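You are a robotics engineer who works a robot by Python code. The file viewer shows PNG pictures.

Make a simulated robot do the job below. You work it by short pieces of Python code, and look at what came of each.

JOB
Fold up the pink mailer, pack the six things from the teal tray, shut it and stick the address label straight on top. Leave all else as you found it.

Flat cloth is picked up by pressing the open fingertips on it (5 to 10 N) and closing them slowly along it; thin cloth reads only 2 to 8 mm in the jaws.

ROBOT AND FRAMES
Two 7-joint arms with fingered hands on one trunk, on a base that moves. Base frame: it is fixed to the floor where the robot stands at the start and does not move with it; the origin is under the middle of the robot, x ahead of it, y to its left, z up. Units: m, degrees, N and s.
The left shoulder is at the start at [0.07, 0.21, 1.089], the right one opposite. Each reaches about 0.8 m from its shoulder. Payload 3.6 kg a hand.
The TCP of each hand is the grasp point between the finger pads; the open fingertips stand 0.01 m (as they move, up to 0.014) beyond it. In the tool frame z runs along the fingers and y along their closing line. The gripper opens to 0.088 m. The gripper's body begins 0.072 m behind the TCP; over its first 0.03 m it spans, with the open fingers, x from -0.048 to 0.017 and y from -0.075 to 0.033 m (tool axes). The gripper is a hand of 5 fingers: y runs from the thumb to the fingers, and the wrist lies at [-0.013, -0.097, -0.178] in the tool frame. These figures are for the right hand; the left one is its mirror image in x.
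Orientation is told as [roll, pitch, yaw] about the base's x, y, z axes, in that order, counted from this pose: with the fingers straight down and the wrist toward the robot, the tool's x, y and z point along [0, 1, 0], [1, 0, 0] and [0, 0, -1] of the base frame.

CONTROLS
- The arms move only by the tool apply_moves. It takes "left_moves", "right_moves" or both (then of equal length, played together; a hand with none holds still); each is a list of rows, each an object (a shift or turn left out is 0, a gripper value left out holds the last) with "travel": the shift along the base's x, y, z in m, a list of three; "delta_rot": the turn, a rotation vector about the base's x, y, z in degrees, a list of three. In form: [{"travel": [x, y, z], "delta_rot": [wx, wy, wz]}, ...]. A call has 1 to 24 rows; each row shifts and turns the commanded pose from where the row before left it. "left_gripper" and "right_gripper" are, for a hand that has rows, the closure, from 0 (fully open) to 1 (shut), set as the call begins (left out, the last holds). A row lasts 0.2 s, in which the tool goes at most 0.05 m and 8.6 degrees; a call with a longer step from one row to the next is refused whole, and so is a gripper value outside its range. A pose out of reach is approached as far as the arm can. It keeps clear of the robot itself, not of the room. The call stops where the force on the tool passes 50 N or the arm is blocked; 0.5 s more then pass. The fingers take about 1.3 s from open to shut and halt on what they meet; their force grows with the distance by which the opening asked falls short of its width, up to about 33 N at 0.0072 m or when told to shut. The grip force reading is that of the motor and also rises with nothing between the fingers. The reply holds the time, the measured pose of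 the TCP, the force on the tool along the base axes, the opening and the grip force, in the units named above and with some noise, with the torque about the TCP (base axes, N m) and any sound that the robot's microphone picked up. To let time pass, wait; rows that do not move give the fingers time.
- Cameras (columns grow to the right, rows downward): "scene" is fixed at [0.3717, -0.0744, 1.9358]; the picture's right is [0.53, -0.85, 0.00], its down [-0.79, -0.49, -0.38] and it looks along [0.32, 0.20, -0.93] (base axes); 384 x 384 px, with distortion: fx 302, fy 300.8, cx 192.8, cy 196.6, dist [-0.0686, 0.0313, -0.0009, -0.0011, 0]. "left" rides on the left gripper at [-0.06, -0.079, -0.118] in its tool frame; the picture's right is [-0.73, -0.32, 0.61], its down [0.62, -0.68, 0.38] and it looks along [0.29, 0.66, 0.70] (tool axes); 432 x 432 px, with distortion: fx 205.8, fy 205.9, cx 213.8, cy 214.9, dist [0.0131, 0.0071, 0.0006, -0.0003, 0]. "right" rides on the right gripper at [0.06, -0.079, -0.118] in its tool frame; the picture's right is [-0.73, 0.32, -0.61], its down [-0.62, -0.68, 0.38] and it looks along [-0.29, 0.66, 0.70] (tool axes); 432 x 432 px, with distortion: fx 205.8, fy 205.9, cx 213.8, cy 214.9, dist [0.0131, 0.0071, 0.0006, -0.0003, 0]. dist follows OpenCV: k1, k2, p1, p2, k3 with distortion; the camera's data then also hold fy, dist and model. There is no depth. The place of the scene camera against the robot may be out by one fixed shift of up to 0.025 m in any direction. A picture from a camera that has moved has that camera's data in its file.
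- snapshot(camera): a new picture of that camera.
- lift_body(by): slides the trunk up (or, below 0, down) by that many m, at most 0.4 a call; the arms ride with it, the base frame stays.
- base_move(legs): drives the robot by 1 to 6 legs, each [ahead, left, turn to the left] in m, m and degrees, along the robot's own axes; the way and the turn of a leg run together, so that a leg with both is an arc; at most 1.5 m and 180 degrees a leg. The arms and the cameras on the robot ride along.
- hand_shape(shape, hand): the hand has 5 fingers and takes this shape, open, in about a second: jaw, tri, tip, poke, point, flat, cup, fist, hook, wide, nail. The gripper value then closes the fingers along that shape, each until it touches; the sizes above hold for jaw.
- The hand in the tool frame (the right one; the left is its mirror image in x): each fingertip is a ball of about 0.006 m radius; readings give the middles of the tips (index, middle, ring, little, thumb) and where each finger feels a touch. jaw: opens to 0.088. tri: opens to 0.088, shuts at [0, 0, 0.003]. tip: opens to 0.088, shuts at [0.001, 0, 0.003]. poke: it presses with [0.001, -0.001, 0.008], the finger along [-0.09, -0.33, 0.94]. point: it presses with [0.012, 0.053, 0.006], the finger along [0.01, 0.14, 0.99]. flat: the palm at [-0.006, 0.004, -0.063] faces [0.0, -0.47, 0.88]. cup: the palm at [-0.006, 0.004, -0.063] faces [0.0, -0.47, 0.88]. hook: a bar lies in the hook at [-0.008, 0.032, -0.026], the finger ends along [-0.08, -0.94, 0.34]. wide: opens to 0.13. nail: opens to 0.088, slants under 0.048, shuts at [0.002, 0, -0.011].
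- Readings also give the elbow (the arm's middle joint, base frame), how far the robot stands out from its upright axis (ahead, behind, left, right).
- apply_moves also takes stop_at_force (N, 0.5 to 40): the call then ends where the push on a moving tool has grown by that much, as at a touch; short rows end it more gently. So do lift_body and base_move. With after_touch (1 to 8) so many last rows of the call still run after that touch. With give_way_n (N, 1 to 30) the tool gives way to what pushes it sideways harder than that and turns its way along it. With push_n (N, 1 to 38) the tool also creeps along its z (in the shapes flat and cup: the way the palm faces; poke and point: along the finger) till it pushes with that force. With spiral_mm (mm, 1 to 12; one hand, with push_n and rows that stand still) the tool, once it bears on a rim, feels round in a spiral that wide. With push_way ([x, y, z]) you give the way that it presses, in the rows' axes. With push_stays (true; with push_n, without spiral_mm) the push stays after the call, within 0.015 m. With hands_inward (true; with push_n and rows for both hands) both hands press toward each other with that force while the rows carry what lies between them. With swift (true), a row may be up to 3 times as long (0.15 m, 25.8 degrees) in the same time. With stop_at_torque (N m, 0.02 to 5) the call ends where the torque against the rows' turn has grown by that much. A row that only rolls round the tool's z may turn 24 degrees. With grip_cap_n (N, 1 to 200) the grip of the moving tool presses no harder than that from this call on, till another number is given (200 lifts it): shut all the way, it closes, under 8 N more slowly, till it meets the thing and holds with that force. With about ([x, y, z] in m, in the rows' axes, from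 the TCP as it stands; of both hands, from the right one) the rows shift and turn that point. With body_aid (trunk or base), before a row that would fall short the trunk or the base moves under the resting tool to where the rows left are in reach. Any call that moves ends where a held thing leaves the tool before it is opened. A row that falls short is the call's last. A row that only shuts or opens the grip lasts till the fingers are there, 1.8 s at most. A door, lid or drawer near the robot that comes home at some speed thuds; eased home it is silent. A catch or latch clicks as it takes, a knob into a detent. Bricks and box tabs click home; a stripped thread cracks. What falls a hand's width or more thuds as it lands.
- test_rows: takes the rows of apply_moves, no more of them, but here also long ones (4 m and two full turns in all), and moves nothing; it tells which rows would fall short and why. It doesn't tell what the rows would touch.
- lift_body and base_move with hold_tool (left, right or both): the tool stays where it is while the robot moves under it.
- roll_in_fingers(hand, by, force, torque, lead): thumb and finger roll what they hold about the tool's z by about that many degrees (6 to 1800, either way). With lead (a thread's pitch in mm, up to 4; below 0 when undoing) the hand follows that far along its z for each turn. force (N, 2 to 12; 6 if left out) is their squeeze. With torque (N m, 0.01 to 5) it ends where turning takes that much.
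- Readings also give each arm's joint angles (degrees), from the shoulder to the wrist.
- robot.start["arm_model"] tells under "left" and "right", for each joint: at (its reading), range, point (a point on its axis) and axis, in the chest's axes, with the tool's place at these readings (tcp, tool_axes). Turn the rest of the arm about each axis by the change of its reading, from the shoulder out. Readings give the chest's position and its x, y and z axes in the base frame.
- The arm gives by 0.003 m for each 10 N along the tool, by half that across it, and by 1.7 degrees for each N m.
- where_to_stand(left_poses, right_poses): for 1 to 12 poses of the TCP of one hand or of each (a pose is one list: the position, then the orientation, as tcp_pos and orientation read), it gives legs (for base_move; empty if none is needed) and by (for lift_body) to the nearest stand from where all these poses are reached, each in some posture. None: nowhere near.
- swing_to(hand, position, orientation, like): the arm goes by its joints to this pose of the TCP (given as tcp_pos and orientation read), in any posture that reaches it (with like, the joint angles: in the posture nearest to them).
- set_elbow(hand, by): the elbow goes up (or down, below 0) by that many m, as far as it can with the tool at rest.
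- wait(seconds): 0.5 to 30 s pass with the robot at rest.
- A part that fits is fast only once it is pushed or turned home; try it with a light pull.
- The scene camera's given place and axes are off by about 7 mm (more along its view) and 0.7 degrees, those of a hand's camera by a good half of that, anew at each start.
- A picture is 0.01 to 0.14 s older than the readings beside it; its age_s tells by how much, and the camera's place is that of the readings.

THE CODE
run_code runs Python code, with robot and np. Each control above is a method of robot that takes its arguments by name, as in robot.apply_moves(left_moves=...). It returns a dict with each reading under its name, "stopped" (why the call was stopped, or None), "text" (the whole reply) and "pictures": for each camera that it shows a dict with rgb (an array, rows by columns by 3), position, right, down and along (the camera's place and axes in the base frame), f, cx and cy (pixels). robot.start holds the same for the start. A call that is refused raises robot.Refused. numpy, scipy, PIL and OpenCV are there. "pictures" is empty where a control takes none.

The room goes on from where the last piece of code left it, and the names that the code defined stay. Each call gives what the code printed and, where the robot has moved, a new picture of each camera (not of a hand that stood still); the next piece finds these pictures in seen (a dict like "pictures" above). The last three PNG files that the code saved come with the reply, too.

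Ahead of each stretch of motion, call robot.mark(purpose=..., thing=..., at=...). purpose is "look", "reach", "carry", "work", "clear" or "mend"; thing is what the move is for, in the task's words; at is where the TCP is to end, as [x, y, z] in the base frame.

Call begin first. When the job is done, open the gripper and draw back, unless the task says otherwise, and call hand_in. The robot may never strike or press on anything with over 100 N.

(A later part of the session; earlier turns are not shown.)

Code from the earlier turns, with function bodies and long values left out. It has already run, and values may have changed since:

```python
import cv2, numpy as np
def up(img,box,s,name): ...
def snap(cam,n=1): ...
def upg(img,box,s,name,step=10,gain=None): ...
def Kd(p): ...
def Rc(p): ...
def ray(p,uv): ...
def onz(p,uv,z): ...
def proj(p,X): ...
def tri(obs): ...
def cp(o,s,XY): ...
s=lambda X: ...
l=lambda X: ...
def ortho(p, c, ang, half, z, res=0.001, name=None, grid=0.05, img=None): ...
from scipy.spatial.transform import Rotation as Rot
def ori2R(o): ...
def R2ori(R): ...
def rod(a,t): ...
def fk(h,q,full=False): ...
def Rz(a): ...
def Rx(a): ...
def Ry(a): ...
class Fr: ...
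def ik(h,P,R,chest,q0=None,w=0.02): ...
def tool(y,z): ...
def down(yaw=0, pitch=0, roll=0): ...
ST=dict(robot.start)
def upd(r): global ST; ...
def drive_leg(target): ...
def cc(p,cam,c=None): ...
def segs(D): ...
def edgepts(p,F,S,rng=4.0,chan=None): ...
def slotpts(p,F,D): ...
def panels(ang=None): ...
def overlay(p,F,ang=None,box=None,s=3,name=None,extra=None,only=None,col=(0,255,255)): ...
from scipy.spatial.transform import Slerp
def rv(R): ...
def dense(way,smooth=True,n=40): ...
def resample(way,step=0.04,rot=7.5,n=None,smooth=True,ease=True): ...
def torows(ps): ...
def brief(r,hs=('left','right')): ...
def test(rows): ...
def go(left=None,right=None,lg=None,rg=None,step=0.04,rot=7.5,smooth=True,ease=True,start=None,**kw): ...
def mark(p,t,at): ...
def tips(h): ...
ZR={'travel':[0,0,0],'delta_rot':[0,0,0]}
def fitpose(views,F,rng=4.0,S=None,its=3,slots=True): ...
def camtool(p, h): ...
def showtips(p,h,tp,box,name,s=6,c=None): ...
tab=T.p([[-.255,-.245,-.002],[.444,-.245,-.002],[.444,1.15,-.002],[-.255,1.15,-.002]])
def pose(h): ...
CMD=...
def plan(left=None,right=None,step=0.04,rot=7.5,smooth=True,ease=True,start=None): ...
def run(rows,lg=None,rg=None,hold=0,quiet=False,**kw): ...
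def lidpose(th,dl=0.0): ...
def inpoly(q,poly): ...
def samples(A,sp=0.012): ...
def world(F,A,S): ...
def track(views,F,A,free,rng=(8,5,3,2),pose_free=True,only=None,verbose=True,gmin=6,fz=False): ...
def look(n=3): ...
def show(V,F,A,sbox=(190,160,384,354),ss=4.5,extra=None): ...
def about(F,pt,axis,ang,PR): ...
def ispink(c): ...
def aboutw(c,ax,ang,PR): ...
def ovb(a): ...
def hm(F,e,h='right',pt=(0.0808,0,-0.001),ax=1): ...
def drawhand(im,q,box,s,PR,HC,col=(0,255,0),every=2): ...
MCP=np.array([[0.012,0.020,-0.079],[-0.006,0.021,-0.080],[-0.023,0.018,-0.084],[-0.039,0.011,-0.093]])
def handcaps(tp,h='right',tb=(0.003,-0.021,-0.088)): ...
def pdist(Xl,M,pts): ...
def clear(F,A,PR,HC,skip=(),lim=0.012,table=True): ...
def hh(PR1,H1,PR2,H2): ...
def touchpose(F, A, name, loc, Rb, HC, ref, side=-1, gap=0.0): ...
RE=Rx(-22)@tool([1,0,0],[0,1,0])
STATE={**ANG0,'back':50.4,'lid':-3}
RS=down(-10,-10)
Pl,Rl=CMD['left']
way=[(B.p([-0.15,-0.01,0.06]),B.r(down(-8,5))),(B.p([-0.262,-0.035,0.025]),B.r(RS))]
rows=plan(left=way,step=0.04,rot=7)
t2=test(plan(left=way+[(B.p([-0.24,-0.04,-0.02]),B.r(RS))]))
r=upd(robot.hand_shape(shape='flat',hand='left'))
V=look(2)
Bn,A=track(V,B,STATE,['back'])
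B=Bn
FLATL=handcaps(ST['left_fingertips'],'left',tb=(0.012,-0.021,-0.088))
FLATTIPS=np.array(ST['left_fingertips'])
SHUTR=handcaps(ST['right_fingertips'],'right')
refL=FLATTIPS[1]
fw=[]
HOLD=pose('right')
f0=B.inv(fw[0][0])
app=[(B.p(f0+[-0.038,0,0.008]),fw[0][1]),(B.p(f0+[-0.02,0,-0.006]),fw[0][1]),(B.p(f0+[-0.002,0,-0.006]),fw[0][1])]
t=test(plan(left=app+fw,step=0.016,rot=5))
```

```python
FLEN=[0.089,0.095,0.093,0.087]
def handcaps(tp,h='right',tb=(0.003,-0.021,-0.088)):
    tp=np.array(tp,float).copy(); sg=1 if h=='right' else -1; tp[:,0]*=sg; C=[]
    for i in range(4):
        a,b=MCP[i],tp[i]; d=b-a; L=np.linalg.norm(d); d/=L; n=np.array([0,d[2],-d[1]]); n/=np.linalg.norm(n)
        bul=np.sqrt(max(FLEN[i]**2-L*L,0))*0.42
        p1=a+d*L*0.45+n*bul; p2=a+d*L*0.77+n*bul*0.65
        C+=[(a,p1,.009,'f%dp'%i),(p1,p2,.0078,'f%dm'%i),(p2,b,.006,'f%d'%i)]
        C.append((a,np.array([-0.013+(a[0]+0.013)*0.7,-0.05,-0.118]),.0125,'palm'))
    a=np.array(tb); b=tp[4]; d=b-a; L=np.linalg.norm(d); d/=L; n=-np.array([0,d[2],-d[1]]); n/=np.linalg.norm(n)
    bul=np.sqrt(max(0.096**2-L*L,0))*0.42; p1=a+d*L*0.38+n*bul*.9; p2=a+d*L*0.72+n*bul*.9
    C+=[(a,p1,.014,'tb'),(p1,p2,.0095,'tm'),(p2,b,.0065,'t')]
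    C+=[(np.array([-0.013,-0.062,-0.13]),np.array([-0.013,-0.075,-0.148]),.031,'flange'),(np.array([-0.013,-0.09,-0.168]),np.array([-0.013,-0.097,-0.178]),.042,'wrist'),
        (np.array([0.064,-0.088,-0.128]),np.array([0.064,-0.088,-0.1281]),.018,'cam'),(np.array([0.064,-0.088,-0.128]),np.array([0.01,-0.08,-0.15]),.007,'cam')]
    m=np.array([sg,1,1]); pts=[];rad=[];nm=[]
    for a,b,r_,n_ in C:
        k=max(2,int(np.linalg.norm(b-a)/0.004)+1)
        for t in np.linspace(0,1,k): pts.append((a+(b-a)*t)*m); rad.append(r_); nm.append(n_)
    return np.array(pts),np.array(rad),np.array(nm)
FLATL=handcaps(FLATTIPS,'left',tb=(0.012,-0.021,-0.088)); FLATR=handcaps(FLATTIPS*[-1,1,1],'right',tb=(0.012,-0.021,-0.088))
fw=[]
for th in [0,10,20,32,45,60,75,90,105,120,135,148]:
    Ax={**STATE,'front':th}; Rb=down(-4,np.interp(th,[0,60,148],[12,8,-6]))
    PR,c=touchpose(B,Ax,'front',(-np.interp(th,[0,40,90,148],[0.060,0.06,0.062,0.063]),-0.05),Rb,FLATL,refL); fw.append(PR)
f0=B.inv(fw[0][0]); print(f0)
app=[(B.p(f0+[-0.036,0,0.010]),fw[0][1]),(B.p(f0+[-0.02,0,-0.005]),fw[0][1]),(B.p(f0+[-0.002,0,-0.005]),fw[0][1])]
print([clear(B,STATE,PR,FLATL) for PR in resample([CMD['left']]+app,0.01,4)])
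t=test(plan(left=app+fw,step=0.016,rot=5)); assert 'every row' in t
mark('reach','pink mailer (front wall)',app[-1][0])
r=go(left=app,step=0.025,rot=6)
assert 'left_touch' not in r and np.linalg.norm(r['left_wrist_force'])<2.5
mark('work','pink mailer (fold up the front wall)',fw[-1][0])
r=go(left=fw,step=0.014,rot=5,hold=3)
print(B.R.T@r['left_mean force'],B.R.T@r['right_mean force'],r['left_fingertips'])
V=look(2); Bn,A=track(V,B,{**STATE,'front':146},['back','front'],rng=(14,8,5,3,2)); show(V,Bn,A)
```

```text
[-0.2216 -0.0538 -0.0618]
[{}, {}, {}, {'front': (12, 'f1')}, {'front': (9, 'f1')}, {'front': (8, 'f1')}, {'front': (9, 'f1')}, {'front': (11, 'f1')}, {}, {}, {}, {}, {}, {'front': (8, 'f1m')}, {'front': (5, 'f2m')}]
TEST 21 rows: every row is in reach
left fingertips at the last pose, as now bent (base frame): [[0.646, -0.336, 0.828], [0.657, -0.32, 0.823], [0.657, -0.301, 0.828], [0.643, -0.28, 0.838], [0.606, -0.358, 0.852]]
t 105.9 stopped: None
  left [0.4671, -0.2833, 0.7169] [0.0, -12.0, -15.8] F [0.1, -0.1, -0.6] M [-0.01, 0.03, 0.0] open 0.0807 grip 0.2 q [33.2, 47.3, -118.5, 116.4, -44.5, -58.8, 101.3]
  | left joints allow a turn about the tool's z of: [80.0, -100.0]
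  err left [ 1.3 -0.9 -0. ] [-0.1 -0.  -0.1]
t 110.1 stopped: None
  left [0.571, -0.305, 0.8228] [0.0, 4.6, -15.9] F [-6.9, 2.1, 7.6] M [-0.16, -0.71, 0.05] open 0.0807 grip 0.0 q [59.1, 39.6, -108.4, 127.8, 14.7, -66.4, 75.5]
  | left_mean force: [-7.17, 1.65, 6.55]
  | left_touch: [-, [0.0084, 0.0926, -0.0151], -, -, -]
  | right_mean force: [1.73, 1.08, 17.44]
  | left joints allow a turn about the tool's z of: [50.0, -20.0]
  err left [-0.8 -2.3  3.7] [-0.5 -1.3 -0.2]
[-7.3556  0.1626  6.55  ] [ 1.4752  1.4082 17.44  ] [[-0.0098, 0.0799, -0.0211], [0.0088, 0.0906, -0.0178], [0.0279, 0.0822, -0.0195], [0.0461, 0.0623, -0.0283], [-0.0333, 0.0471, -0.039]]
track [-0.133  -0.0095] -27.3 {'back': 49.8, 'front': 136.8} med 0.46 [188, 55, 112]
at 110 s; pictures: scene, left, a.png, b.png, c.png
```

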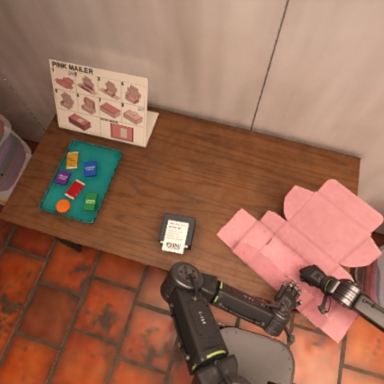

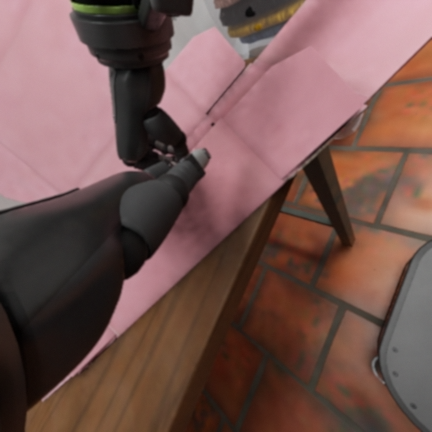

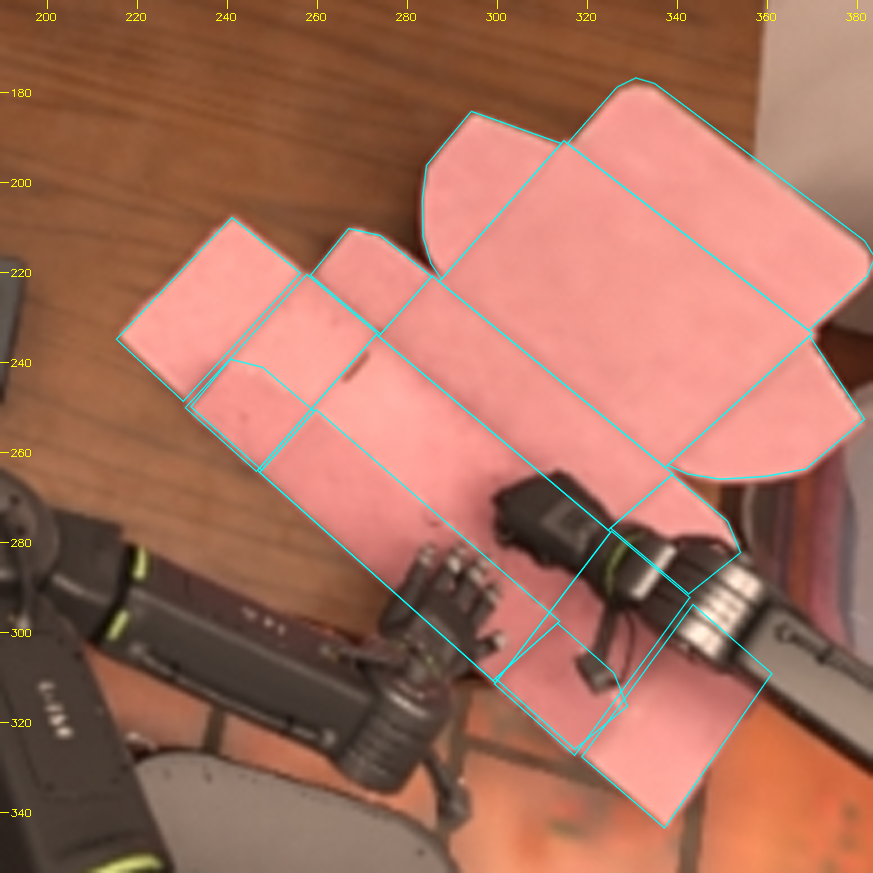

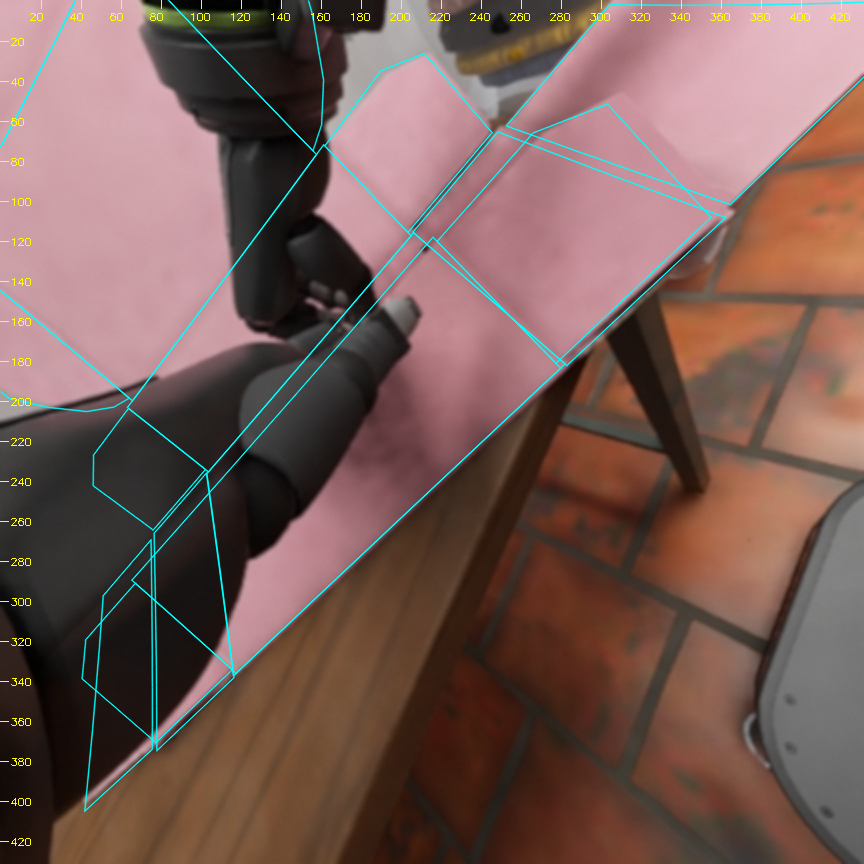

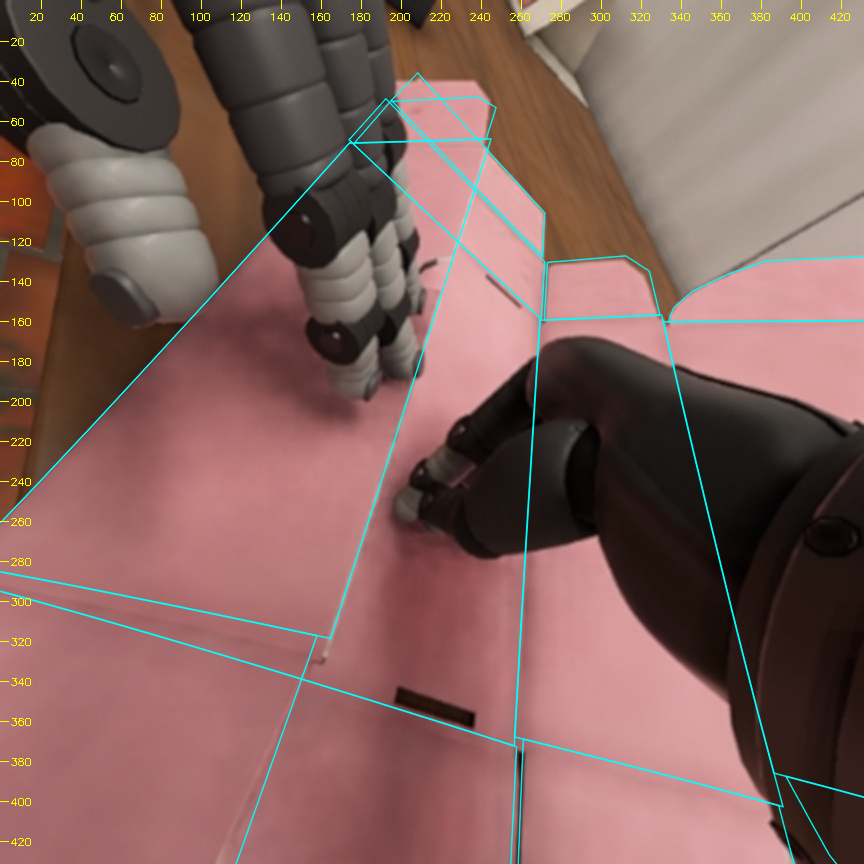

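```python
r=upd(robot.wait(seconds=1)); print(B.R.T@r['left_mean force'])
back=fw[::-1][1:8]
mark('clear','pink mailer (front wall)',back[-1][0])
r=go(left=back[:4],step=0.016,rot=5,hold=5)
print(B.R.T@r['left_mean force'])
V=look(2); Bn,A=track(V,B,{**STATE,'front':90},['back','front','eFR','eFL'],rng=(14,8,5,3,2)); show(V,Bn,A)
```

```text
[-5.134   0.2344  5.01  ]
t 113.9 stopped: None
  left [0.5209, -0.293, 0.8316] [0.2, -4.6, -16.0] F [-0.4, -0.6, 7.9] M [-0.11, -0.73, -0.05] open 0.0807 grip 0.2 q [51.3, 48.8, -113.5, 137.8, -9.5, -67.8, 81.5]
  | left_mean force: [-0.44, -0.5, 6.57]
  | left_touch: [-, [0.0077, 0.0973, -0.0187], -, -, -]
  | right_mean force: [0.3, 1.81, 17.75]
  | left joints allow a turn about the tool's z of: [70.0, -10.0]
  err left [ 3.5 -1.1  2.1] [-0.5 -1.3 -0.2]
[-0.3295 -0.5788  6.57  ]
track [-0.1325 -0.009 ] -27.4 {'back': 49.9, 'front': 91.3, 'eFR': -1.4, 'eFL': 1.6} med 0.34 [200, 65, 127]
at 114 s; pictures: scene, left, a.png, b.png, c.png
```

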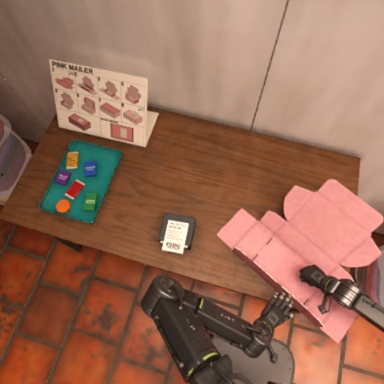

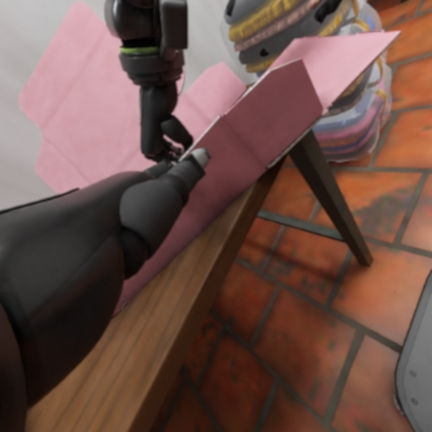

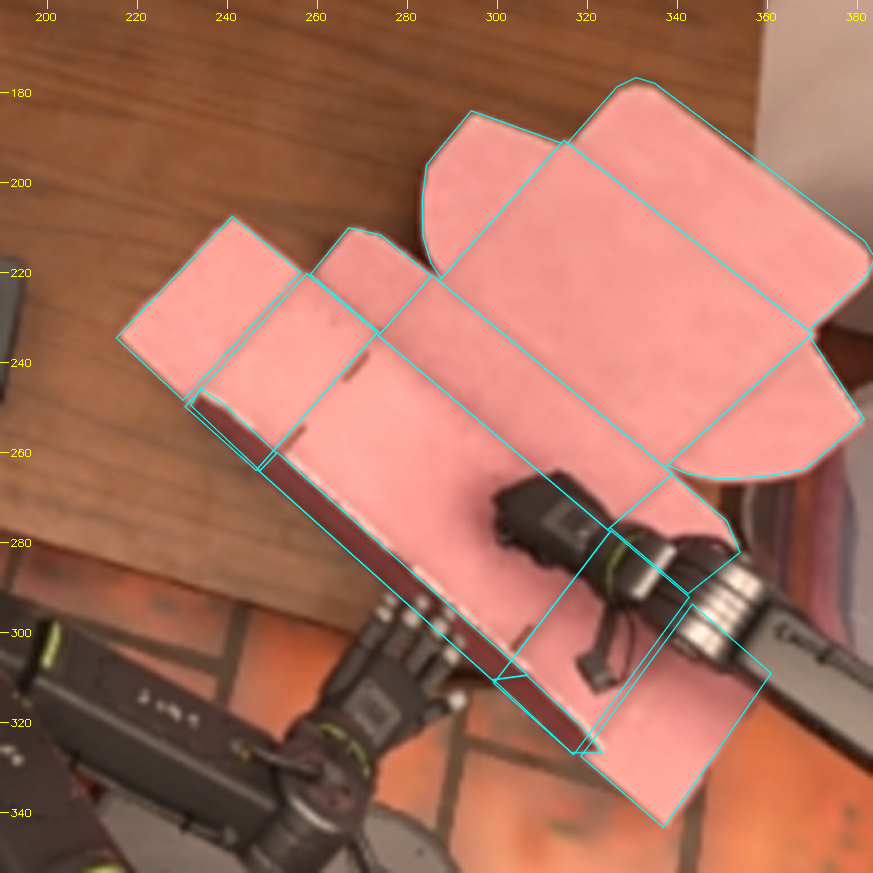

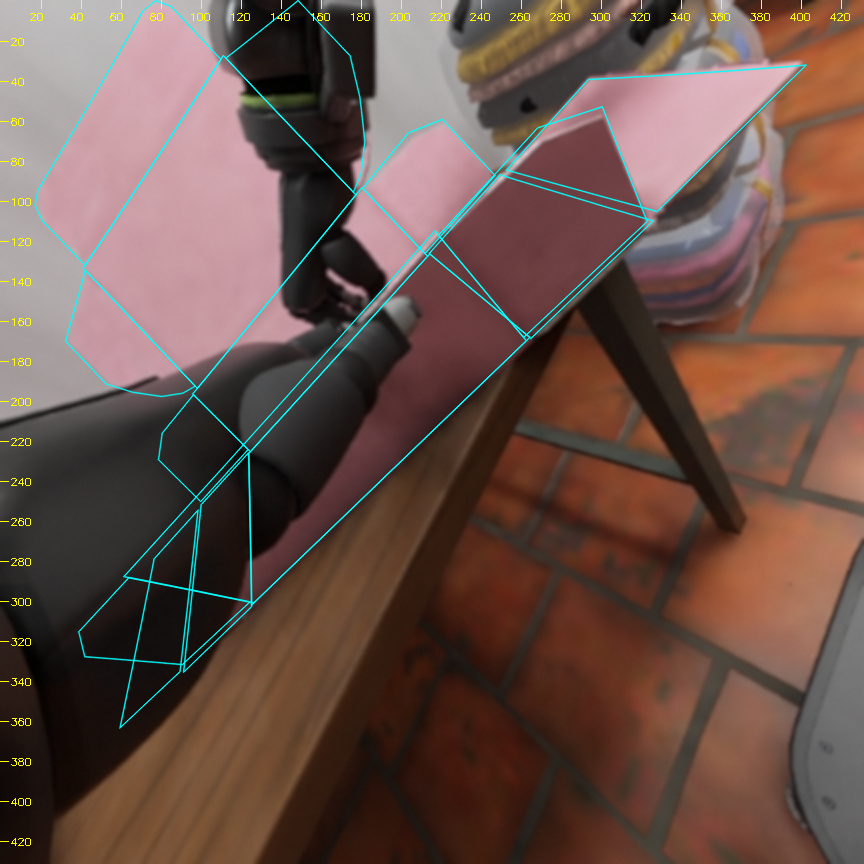

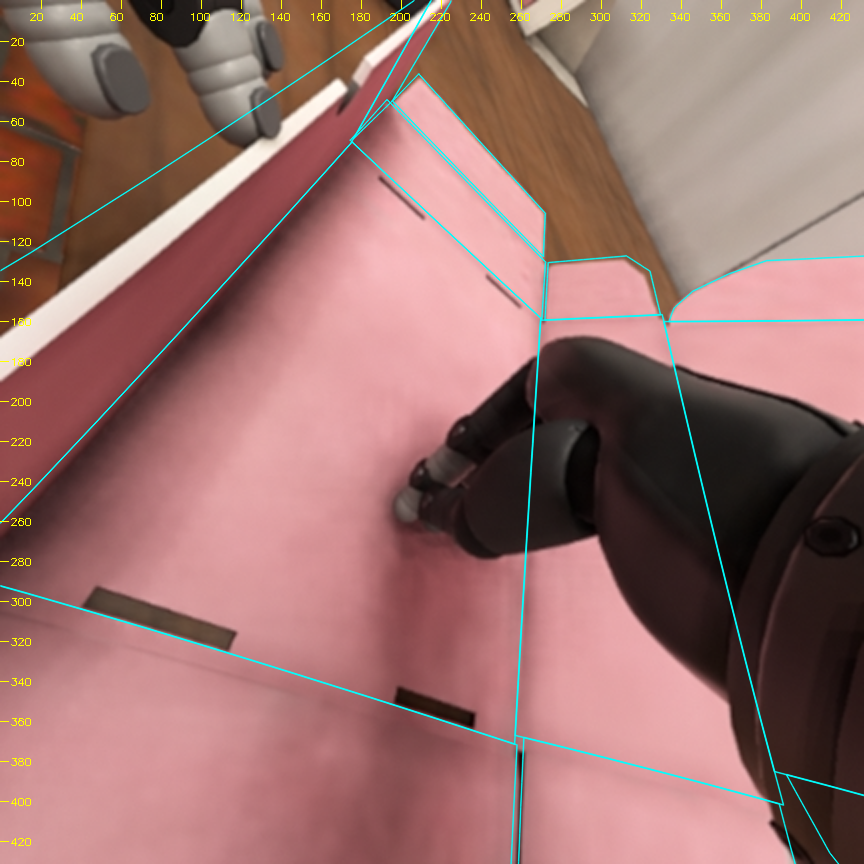

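```python
Pl,Rl=CMD['left']
way=[(Pl+B.R@[-0.006,0,0.02],Rl),(Pl+B.R@[-0.025,0.01,0.055],Rl)]
t=test(plan(left=way,step=0.015)); 
mark('clear','pink mailer (front wall)',way[-1][0])
r=go(left=way,step=0.015)
print(r['left_fingertips'])
V=look(2); Bn,A=track(V,B,{**STATE,'front':85},['back','front','eFR','eFL'],rng=(20,14,8,5,3,2)); show(V,Bn,A)
```

```text
TEST 6 rows: left hand would fall short: row 4, 5, 6 (row 4: joint 4 at its end (1 is at the shoulder); short by 0.012 m and 0.0 degrees; the last pose is in reach with the trunk moved by 0.05 m; with body_aid the robot looks for a place from which the rows are in reach)
left fingertips at the last pose, as now bent (base frame): [[0.569, -0.311, 0.908], [0.586, -0.296, 0.908], [0.581, -0.275, 0.907], [0.568, -0.252, 0.917], [0.53, -0.325, 0.924]]
t 115.3 stopped: None
  left [0.5104, -0.2893, 0.8571] [0.0, -3.3, -15.8] F [0.2, -0.2, -0.8] M [-0.04, 0.0, 0.01] open 0.0807 grip 0.1 q [52.9, 51.0, -112.5, 143.6, -5.5, -71.3, 79.3]
  | left hand out of reach, approached as far as the arm can: row 4 (row 4: joint 4 at its end (1 is at the shoulder); short by 0.013 m and 0.0 degrees)
  | left joints allow a turn about the tool's z of: [70.0, -10.0]
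  err left [ 15.  -11.7 -27.2] [-0.  0. -0.]
[[-0.0098, 0.0799, -0.0211], [0.0093, 0.0873, -0.0146], [0.0279, 0.0822, -0.0195], [0.0461, 0.0638, -0.0307], [-0.0333, 0.0471, -0.039]]
track [-0.1311 -0.0095] -27.4 {'back': 50.2, 'front': 78.2, 'eFR': -6.0, 'eFL': -2.9} med 0.32 [148, 73, 156]
at 115 s; pictures: scene, left, a.png, b.png, c.png
```

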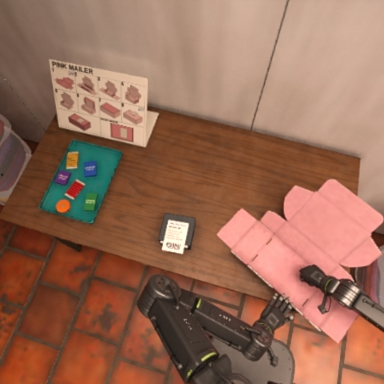

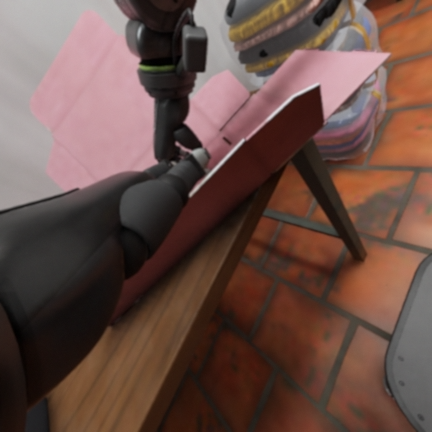

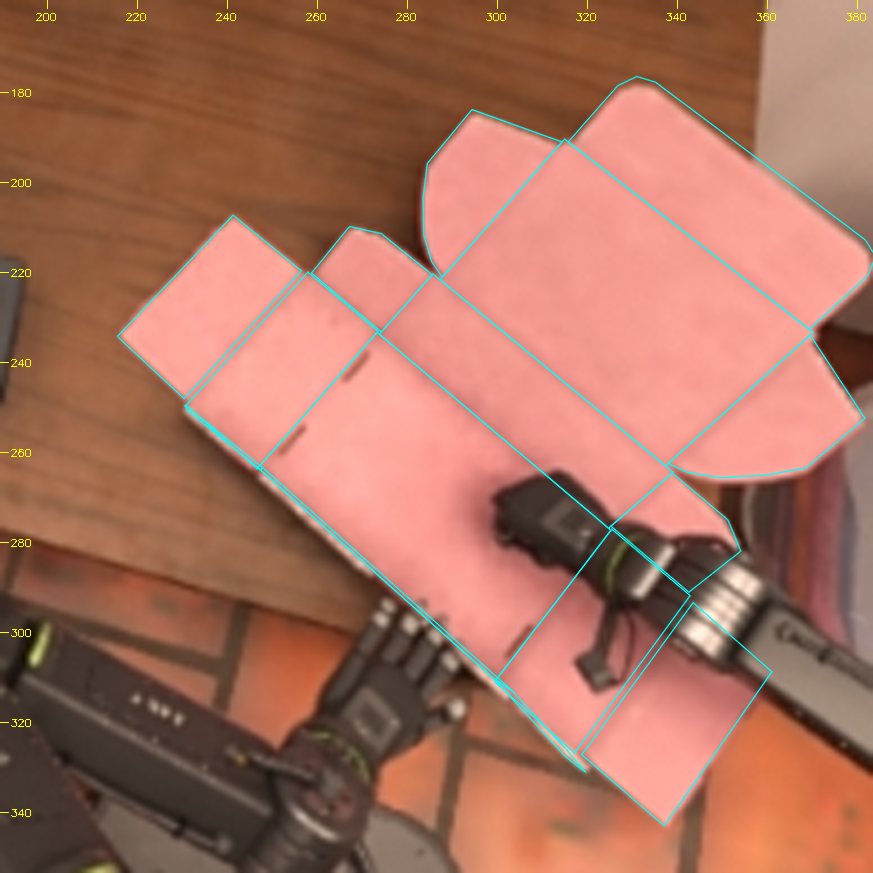

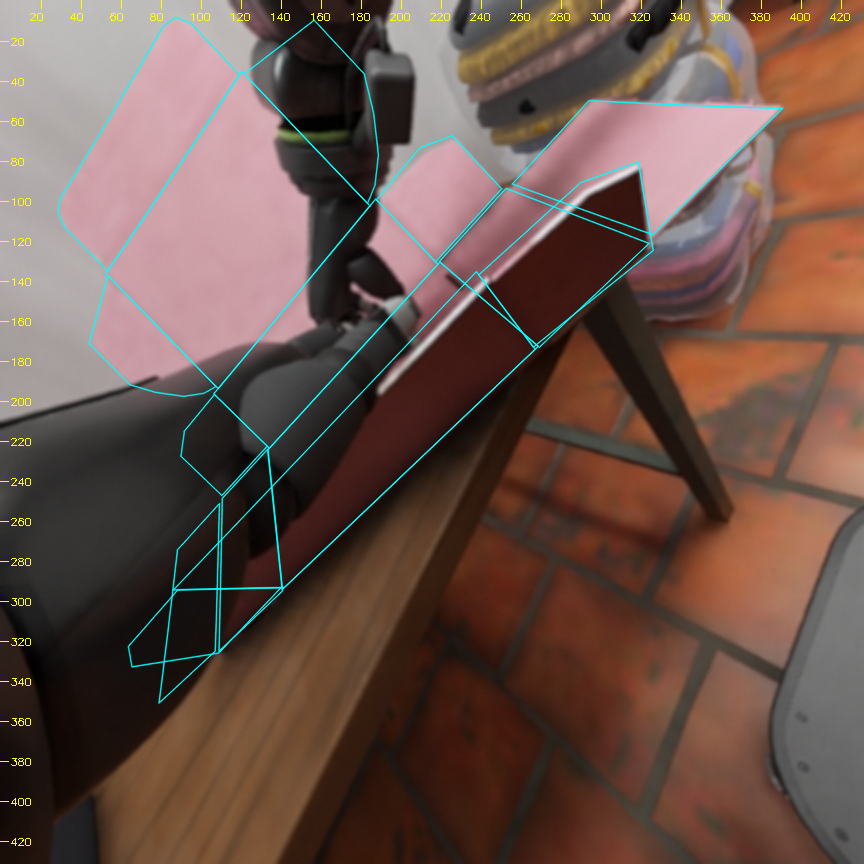

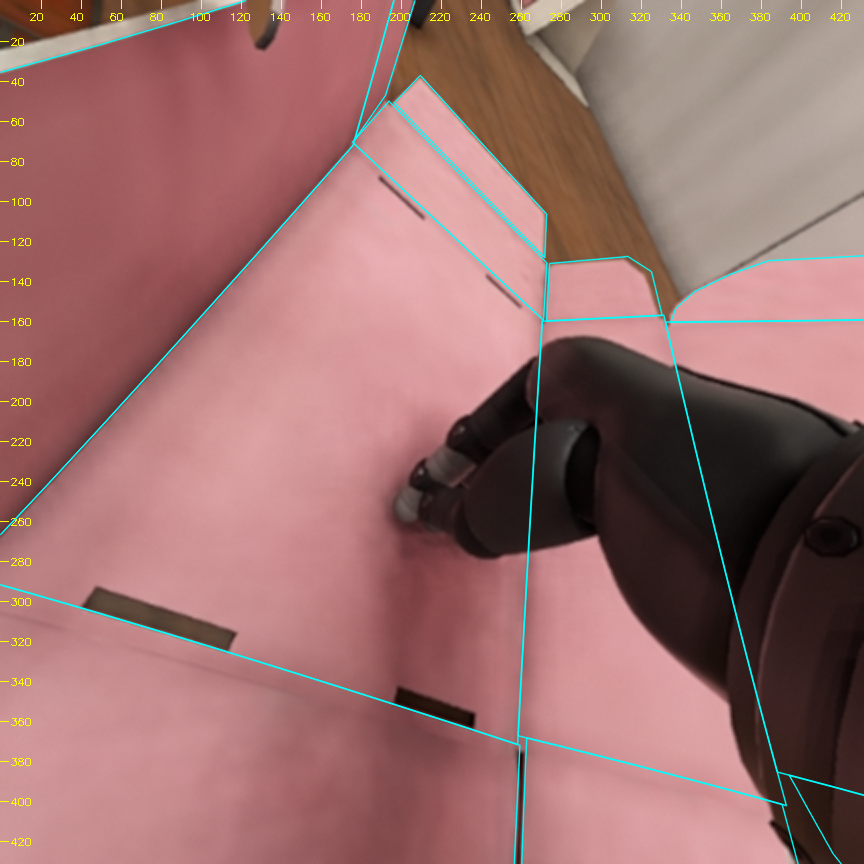

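```python
def run(rows,lg=None,rg=None,hold=0,quiet=False,**kw):
    rows={h:rs+[ZR]*hold for h,rs in rows.items()}
    N=len(list(rows.values())[0]); k=int(np.ceil(N/24)); m=int(np.ceil(N/k))
    for i in range(0,N,m):
        a={h+'_moves':rs[i:i+m] for h,rs in rows.items()}
        if lg is not None: a['left_gripper']=lg
        if rg is not None: a['right_gripper']=rg
        r=upd(robot.apply_moves(**a,**kw)); bad=bool(r['stopped']) or 'out of reach' in r['text']
        for h,rs in rows.items():
            if bad or 'push_n' in kw or 'give_way_n' in kw: CMD[h]=pose(h)
            else:
                P,R=CMD[h]
                for x in rs[i:i+m]: P=P+x['travel']; R=Rot.from_rotvec(x['delta_rot'],degrees=True).as_matrix()@R
                CMD[h]=(P,R)
        if bad: break
    r['bad']=bad
    if not quiet or bad:
        brief(r,tuple(rows))
        for h in rows:
            P,R=pose(h); print('  err',h,((P-CMD[h][0])*1000).round(1),rv(R@CMD[h][1].T).round(1))
    return r
def ok(rows): 
    t=test(rows); assert 'every row' in t; return rows
CMD['left']=pose('left'); B=Bn; STATE={**STATE,'front':77}
SHUTL=handcaps([[-0.003,0.001,0.003],[0.0095,0.003,0.002],[0.023,0.003,0],[0.036,0.005,-0.01],[0.002,-0.002,0]],'left')
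JAWTIPS=np.array([[0.005,0.049,0.002],[-0.009,0.05,0.003],[-0.023,0.05,0],[-0.036,0.048,-0.016],[0,-0.05,0.001]])
SHUTTIPS=np.array([[0.005,0.006,0.003],[-0.009,0.006,0.003],[-0.023,0.006,0],[-0.036,0.008,-0.01],[0,-0.007,0.003]])
def jaw(h,c):
    t=JAWTIPS+(SHUTTIPS-JAWTIPS)*c
    return handcaps(t*([1,1,1] if h=='right' else [-1,1,1]),h)
JAWR=jaw('right',0); JAWL=jaw('left',0)
HL=np.array([-0.002,0.026,0]); HR=down(-12)
way=[(B.p([-0.135,-0.015,0.112]),B.r(down(-8,2))),(B.p([-0.06,0.02,0.112]),B.r(HR)),(B.p(HL+[-0.005,0,0.06]),B.r(HR)),(B.p(HL+[0,0,0.013]),B.r(HR))]
ps=resample([CMD['left']]+way,0.025,7)
for i,PR in enumerate(ps):
    Hc=jaw('left',min(1,max(0,(i-1.5)/6.5))); print(i,B.inv(PR[0]),clear(B,STATE,PR,Hc),hh(PR,Hc,HOLD,SHUTR))
rows=ok(plan(left=way,step=0.025,rot=7))
```

```text
0 [-0.1846 -0.0504  0.0726] {} (90, 'f0p', 'cam')
1 [-0.1784 -0.0449  0.081 ] {} (89, 'f0p', 'cam')
2 [-0.1646 -0.0341  0.0968] {} (88, 'f0m', 'cam')
3 [-0.1479 -0.0228  0.1089] {} (90, 'f0m', 'cam')
4 [-0.1279 -0.011   0.112 ] {} (88, 'f1m', 'palm')
5 [-0.1073  0.0005  0.112 ] {} (78, 'f0m', 'palm')
6 [-0.0862  0.011   0.112 ] {} (69, 'f0m', 'palm')
7 [-0.064   0.0191  0.112 ] {} (61, 'f0m', 'palm')
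8 [-0.0421  0.0228  0.1056] {} (52, 'f0m', 'palm')
9 [-0.0244  0.0247  0.0903] {} (41, 'f0m', 'palm')
10 [-0.011   0.0258  0.0709] {} (36, 'f0m', 'palm')
11 [-0.0049  0.026   0.0483] {} (34, 'f0p', 'palm')
12 [-0.0024  0.026   0.0248] {} (31, 'palm', 'palm')
13 [-0.002  0.026  0.013] {'bottom': (3, 't'), 'table': (6, 't')} (28, 'palm', 'palm')
TEST 13 rows: left hand would fall short: row 1, 2 (row 1: joint 4 at its end (1 is at the shoulder); short by 0.008 m and 0.0 degrees; another posture of the arm reaches the last pose; with body_aid the robot looks for a place from which the rows are in reach)
left fingertips at the last pose, as now bent (base frame): [[0.773, -0.292, 0.818], [0.787, -0.277, 0.812], [0.789, -0.258, 0.817], [0.78, -0.234, 0.828], [0.733, -0.301, 0.836]]
Traceback (most recent call last):
  File "code47", line 38, in <module>
    rows=ok(plan(left=way,step=0.025,rot=7))
  File "code47", line 24, in ok
    t=test(rows); assert 'every row' in t; return rows
                         ^^^^^^^^^^^^^^^^
AssertionError
at 115 s; pictures: scene
```

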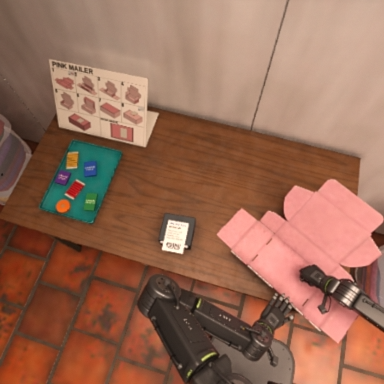

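```python
way1=[(B.p([-0.15,-0.035,0.078]),B.r(down(-6,3))),(B.p([-0.095,0.012,0.105]),B.r(down(-10,1)))]
print([clear(B,STATE,PR,FLATL) for PR in resample([CMD['left']]+way1,0.015,7)],[hh(PR,FLATL,HOLD,SHUTR)[0] for PR in resample([CMD['left']]+way1,0.015,7)])
rows=ok(plan(left=way1,step=0.03,rot=7))
mark('reach','pink mailer (hold the bottom down)',B.p(HL+[0,0,0.009]))
r=run(rows); assert not r['bad']
r=upd(robot.hand_shape(shape='jaw',hand='left'))
way=[(B.p([-0.05,0.024,0.108]),B.r(HR)),(B.p(HL+[-0.005,0,0.07]),B.r(HR)),(B.p(HL+[0,0,0.013]),B.r(HR))]
ps=resample([CMD['left']]+way,0.018,7)
for i,PR in enumerate(ps):
    Hc=jaw('left',min(1,max(0,(i-0.5)/6.5))); c_=clear(B,STATE,PR,Hc); h_=hh(PR,Hc,HOLD,SHUTR); print(i,c_,h_); assert h_[0]>10 and c_.get('front',(9,))[0]>2
r=run(ok(plan(left=way,step=0.018,rot=7)),lg=1.0,grip_cap_n=20); assert not r['bad']
mark('work','pink mailer (hold the bottom down)',B.p(HL+[0,0,0.009]))
r=run({'left':[ZR]*4},push_n=14,push_stays=True)
print(B.inv(tips('left')))
V=look(2); Bn,A=track(V,B,STATE,['back','front']); show(V,Bn,A)
```

```text
[{'front': (6, 'f1')}, {'front': (8, 'f1')}, {}, {}, {}, {}, {}, {}, {}, {}] [72, 70, 64, 56, 46, 38, 33, 34, 35, 38]
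TEST 5 rows: every row is in reach
left fingertips at the last pose, as now bent (base frame): [[0.68, -0.285, 0.911], [0.694, -0.27, 0.906], [0.695, -0.25, 0.91], [0.685, -0.227, 0.921], [0.64, -0.295, 0.929]]
t 116.8 stopped: None
  left [0.6097, -0.2466, 0.8891] [-0.1, -1.1, -21.3] F [0.7, 0.3, -0.7] M [0.0, -0.03, -0.03] open 0.0807 grip 0.0 q [73.9, 53.3, -109.5, 132.6, 24.4, -51.9, 64.8]
  | left joints allow a turn about the tool's z of: [40.0, -30.0]
  err left [ 1.4 -0.2  0.2] [-0.3 -0.1 -0.1]
0 {} (52, 'f0', 'palm')
1 {} (50, 'f0', 'palm')
2 {} (48, 'f0', 'palm')
3 {} (47, 'f0', 'palm')
4 {} (45, 'f0', 'palm')
5 {} (42, 'f0m', 'palm')
6 {} (38, 'f0m', 'palm')
7 {} (37, 'f0m', 'palm')
8 {} (34, 'f0p', 'palm')
9 {} (33, 'f0p', 'palm')
10 {'bottom': (11, 't')} (30, 'palm', 'palm')
11 {'bottom': (3, 't'), 'table': (5, 't')} (28, 'palm', 'palm')
TEST 11 rows: every row is in reach
left fingertips at the last pose, as now bent (base frame): [[0.746, -0.275, 0.795], [0.754, -0.263, 0.794], [0.763, -0.251, 0.799], [0.764, -0.237, 0.815], [0.66, -0.241, 0.794]]
t 120.5 stopped: None
  left [0.7029, -0.251, 0.7962] [0.2, 0.1, -23.2] F [0.1, -0.3, 0.5] M [-0.01, -0.01, 0.0] open 0.0343 grip 0.1 q [67.4, 36.8, -109.3, 100.6, 28.1, -36.3, 58.2]
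  | left joints allow a turn about the tool's z of: [30.0, -50.0]
  err left [-0.7 -1.1  1.1] [ 0.  -0.1  0. ]
t 123.0 stopped: None
  left [0.7035, -0.2513, 0.7928] [0.2, -0.2, -23.2] F [-0.5, 2.2, 15.4] M [0.03, 0.08, -0.02] open 0.004 grip 0.1 q [66.6, 36.4, -109.0, 99.5, 27.7, -35.7, 57.9]
  | left_mean force: [-0.8, 1.19, 11.57]
  | left_touch: [-, [0.0058, 0.0002, 0.0084], -, -, [-0.0027, -0.0047, 0.0091]]
  | right_mean force: [0.61, 1.55, 17.17]
  | left joints allow a turn about the tool's z of: [30.0, -150.0]
  err left [0. 0. 0.] [0. 0. 0.]
[[ 0.0229  0.0147  0.0053]
 [ 0.0027  0.0349  0.0047]
 [ 0.0058  0.0462  0.0081]
 [ 0.0094  0.0597  0.019 ]
 [-0.0045  0.0252  0.0063]]
track [-0.1317 -0.0093] -27.6 {'back': 50.9, 'front': 79.0} med 0.43 [134, 34, 97]
at 123 s; pictures: scene, left, a.png, b.png, c.png
```

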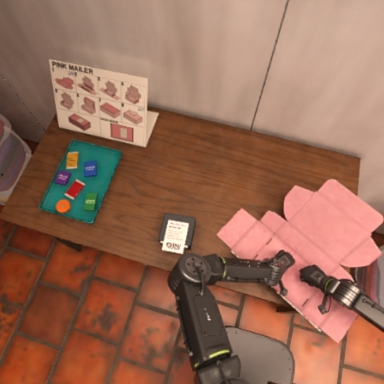

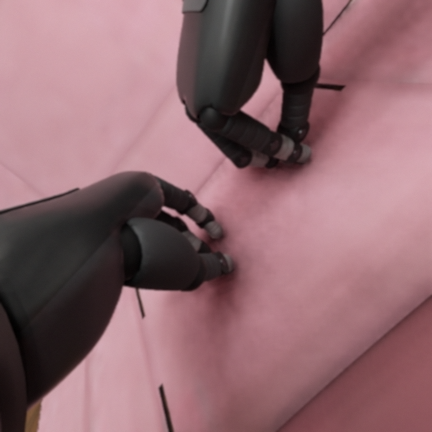

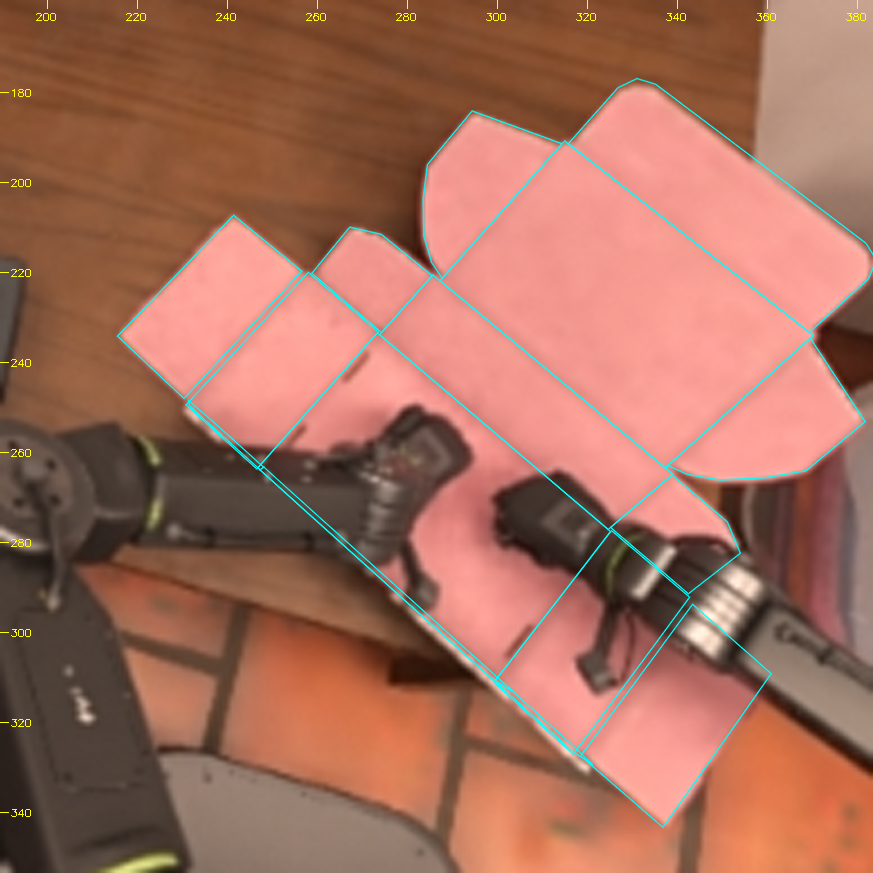

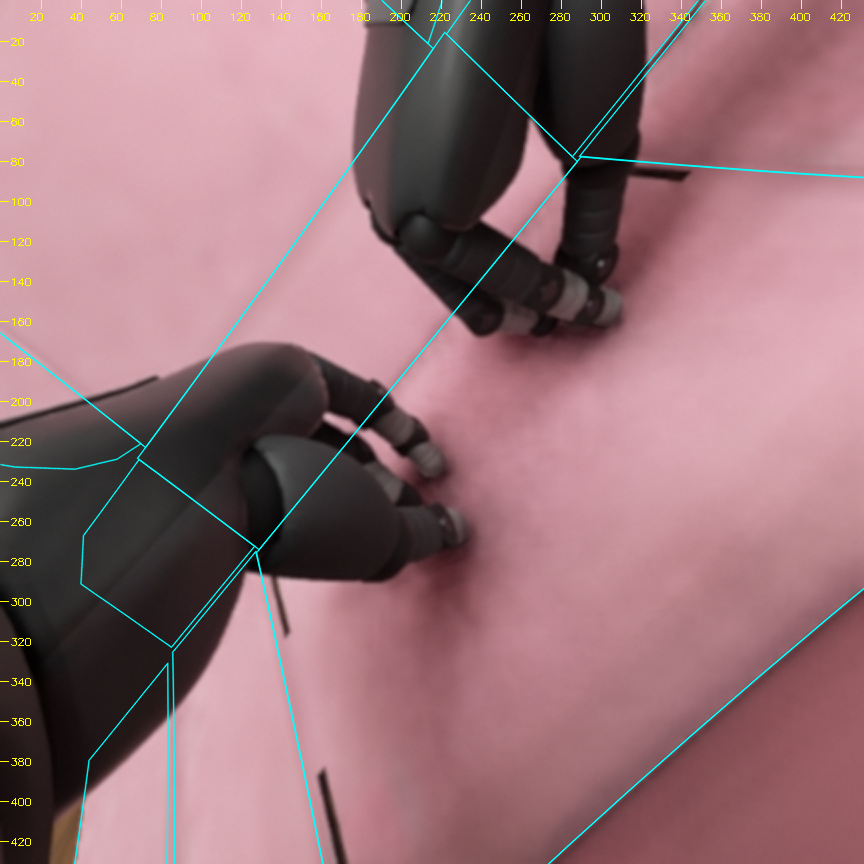

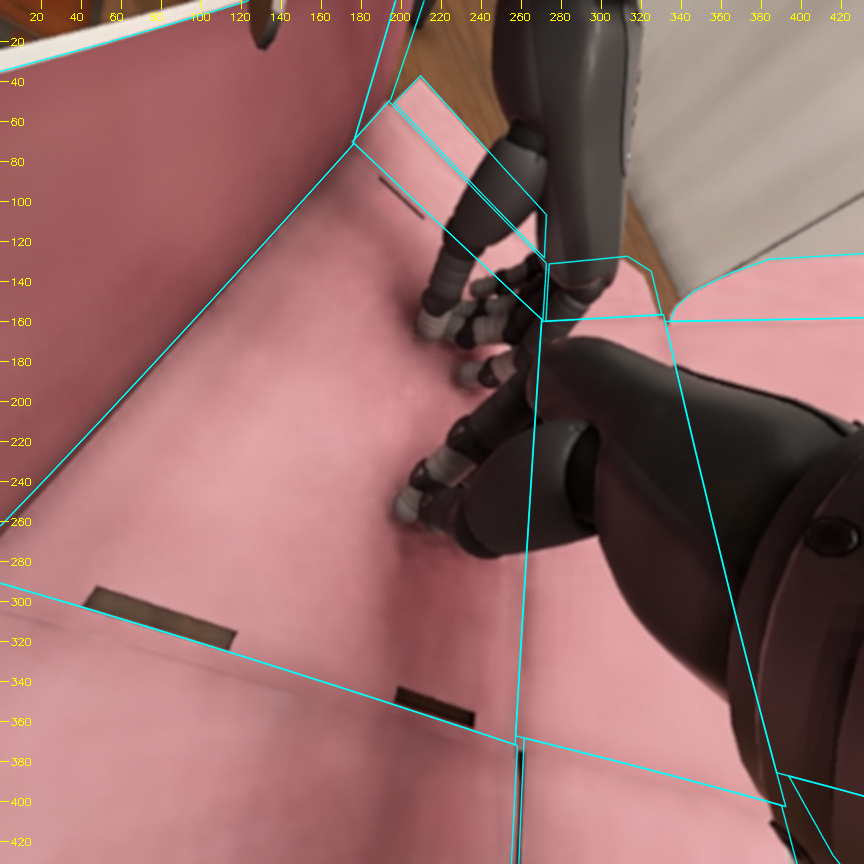

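```python
B=Bn; HCL=handcaps(ST['left_fingertips'],'left'); HOLDL=pose('left')
reft=JAWTIPS[4]; fe=[]
for psi in [0,15,30,45,60,75,90,105,120,130,140]:
    Ax={**STATE,'eFR':psi,'front':np.interp(psi,[0,15,50,90,140],[78,90,90,78,66])}; Rb=Rz(np.interp(psi,[0,60,140],[4,6,4]))@RE
    PR,c=touchpose(B,Ax,'eFR',(-0.042,-np.interp(psi,[0,60,140],[0.056,0.052,0.048])),Rb,JAWR,reft); fe.append(PR)
    print(psi,B.inv(PR[0]),c,clear(B,Ax,PR,JAWR,('eFR',)),hh(PR,JAWR,HOLDL,HCL))
e0=B.inv(fe[0][0]); Pc,Rc_=CMD['right']; pc=B.inv(Pc)
def mix(Ra,Rb,t): return Slerp([0,1],Rot.from_matrix([Ra,Rb]))(t).as_matrix()
app=[(B.p(pc+[-0.002,-0.012,0.03]),Rc_),(B.p([0.005,-0.16,0.06]),mix(Rc_,fe[0][1],0.45)),(B.p([e0[0]+0.01,-0.235,0.058]),mix(Rc_,fe[0][1],0.9)),(B.p([e0[0]-0.012,-0.222,e0[2]+0.004]),fe[0][1]),(B.p(e0+[-0.012,-0.004,0]),fe[0][1])]
for i,PR in enumerate(resample([CMD['right']]+app,0.025,7.5)):
    Hc=jaw('right',max(0,1-i/7)); print(i,B.inv(PR[0]),clear(B,STATE,PR,Hc),hh(PR,Hc,HOLDL,HCL)[0])
t=test(plan(right=app+fe,step=0.02,rot=7.5))
```

```text
0 [-0.0543 -0.1754  0.0383] ('tm', array([-54., -85.])) {'sR': (4, 'f3'), 'iR': (7, 'f3'), 'table': (7, 'f3')} (162, 't', 'cam')
15 [-0.0244 -0.1742  0.0424] ('t', array([-42., -55.])) {'sR': (8, 'f3'), 'iR': (11, 'f3'), 'table': (11, 'f3')} (161, 't', 'cam')
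30 [-0.0108 -0.1693  0.0424] ('t', array([-42., -54.])) {'sR': (8, 'f3'), 'table': (11, 'f3')} (156, 'f0', 'f0p')
45 [ 0.0009 -0.1613  0.0424] ('t', array([-42., -53.])) {'sR': (8, 'f3'), 'table': (11, 'f3')} (148, 'f0', 'f0p')
60 [ 0.0078 -0.1506  0.0445] ('t', array([-42., -52.])) {'sR': (11, 'f3')} (138, 'f0', 'f0p')
75 [ 0.0106 -0.139   0.0482] ('t', array([-42., -51.])) {} (127, 'f0', 'f0p')
90 [ 0.0097 -0.1263  0.052 ] ('t', array([-42., -50.])) {} (115, 'f0', 'f0p')
105 [ 0.0061 -0.1135  0.0543] ('t', array([-42., -50.])) {} (102, 'f0', 'f0p')
120 [-0.0008 -0.1014  0.0553] ('t', array([-42., -49.])) {} (89, 'f0', 'f0p')
130 [-0.007  -0.0942  0.055 ] ('t', array([-42., -48.])) {} (82, 'f0', 'f0p')
140 [-0.0142 -0.0878  0.0538] ('t', array([-42., -48.])) {} (75, 'f0', 'f0p')
0 [ 0.0162 -0.0631  0.0059] {'bottom': (-4, 't'), 'table': (-2, 't')} 24
1 [ 0.0155 -0.0669  0.0173] {'bottom': (8, 't'), 'table': (10, 't')} 24
2 [ 0.0139 -0.0772  0.0372] {} 30
3 [ 0.0124 -0.0917  0.0449] {} 46
4 [ 0.0114 -0.106   0.0508] {} 62
5 [ 0.0106 -0.1199  0.0551] {} 75
6 [ 0.0096 -0.1334  0.0579] {} 88
7 [ 0.008  -0.1465  0.0595] {} 98
8 [ 0.0052 -0.1592  0.06  ] {} 114
9 [ 0.001  -0.1727  0.06  ] {} 130
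10 [-0.0047 -0.1878  0.0599] {} 149
11 [-0.0118 -0.2029  0.0597] {} 167
12 [-0.0203 -0.2166  0.0593] {} 185
13 [-0.0301 -0.2275  0.0588] {} 200
14 [-0.0411 -0.2341  0.0582] {} 212
15 [-0.0569 -0.232   0.0508] {} 210
16 [-0.0671 -0.2153  0.0409] {'iR': (7, 'f3'), 'table': (10, 'f3')} 196
17 [-0.0673 -0.1914  0.0387] {'sR': (10, 'f3'), 'iR': (5, 'f3'), 'table': (7, 'f3')} 176
18 [-0.0663 -0.1794  0.0383] {'eFR': (11, 'tm'), 'sR': (4, 'f3'), 'iR': (5, 'f3'), 'table': (7, 'f3')} 166
TEST 27 rows: every row is in reach
right fingertips at the last pose, as now bent (base frame): [[0.665, -0.357, 0.834], [0.667, -0.362, 0.821], [0.668, -0.369, 0.809], [0.669, -0.383, 0.8], [0.671, -0.361, 0.829]]
at 123 s; pictures: scene
```

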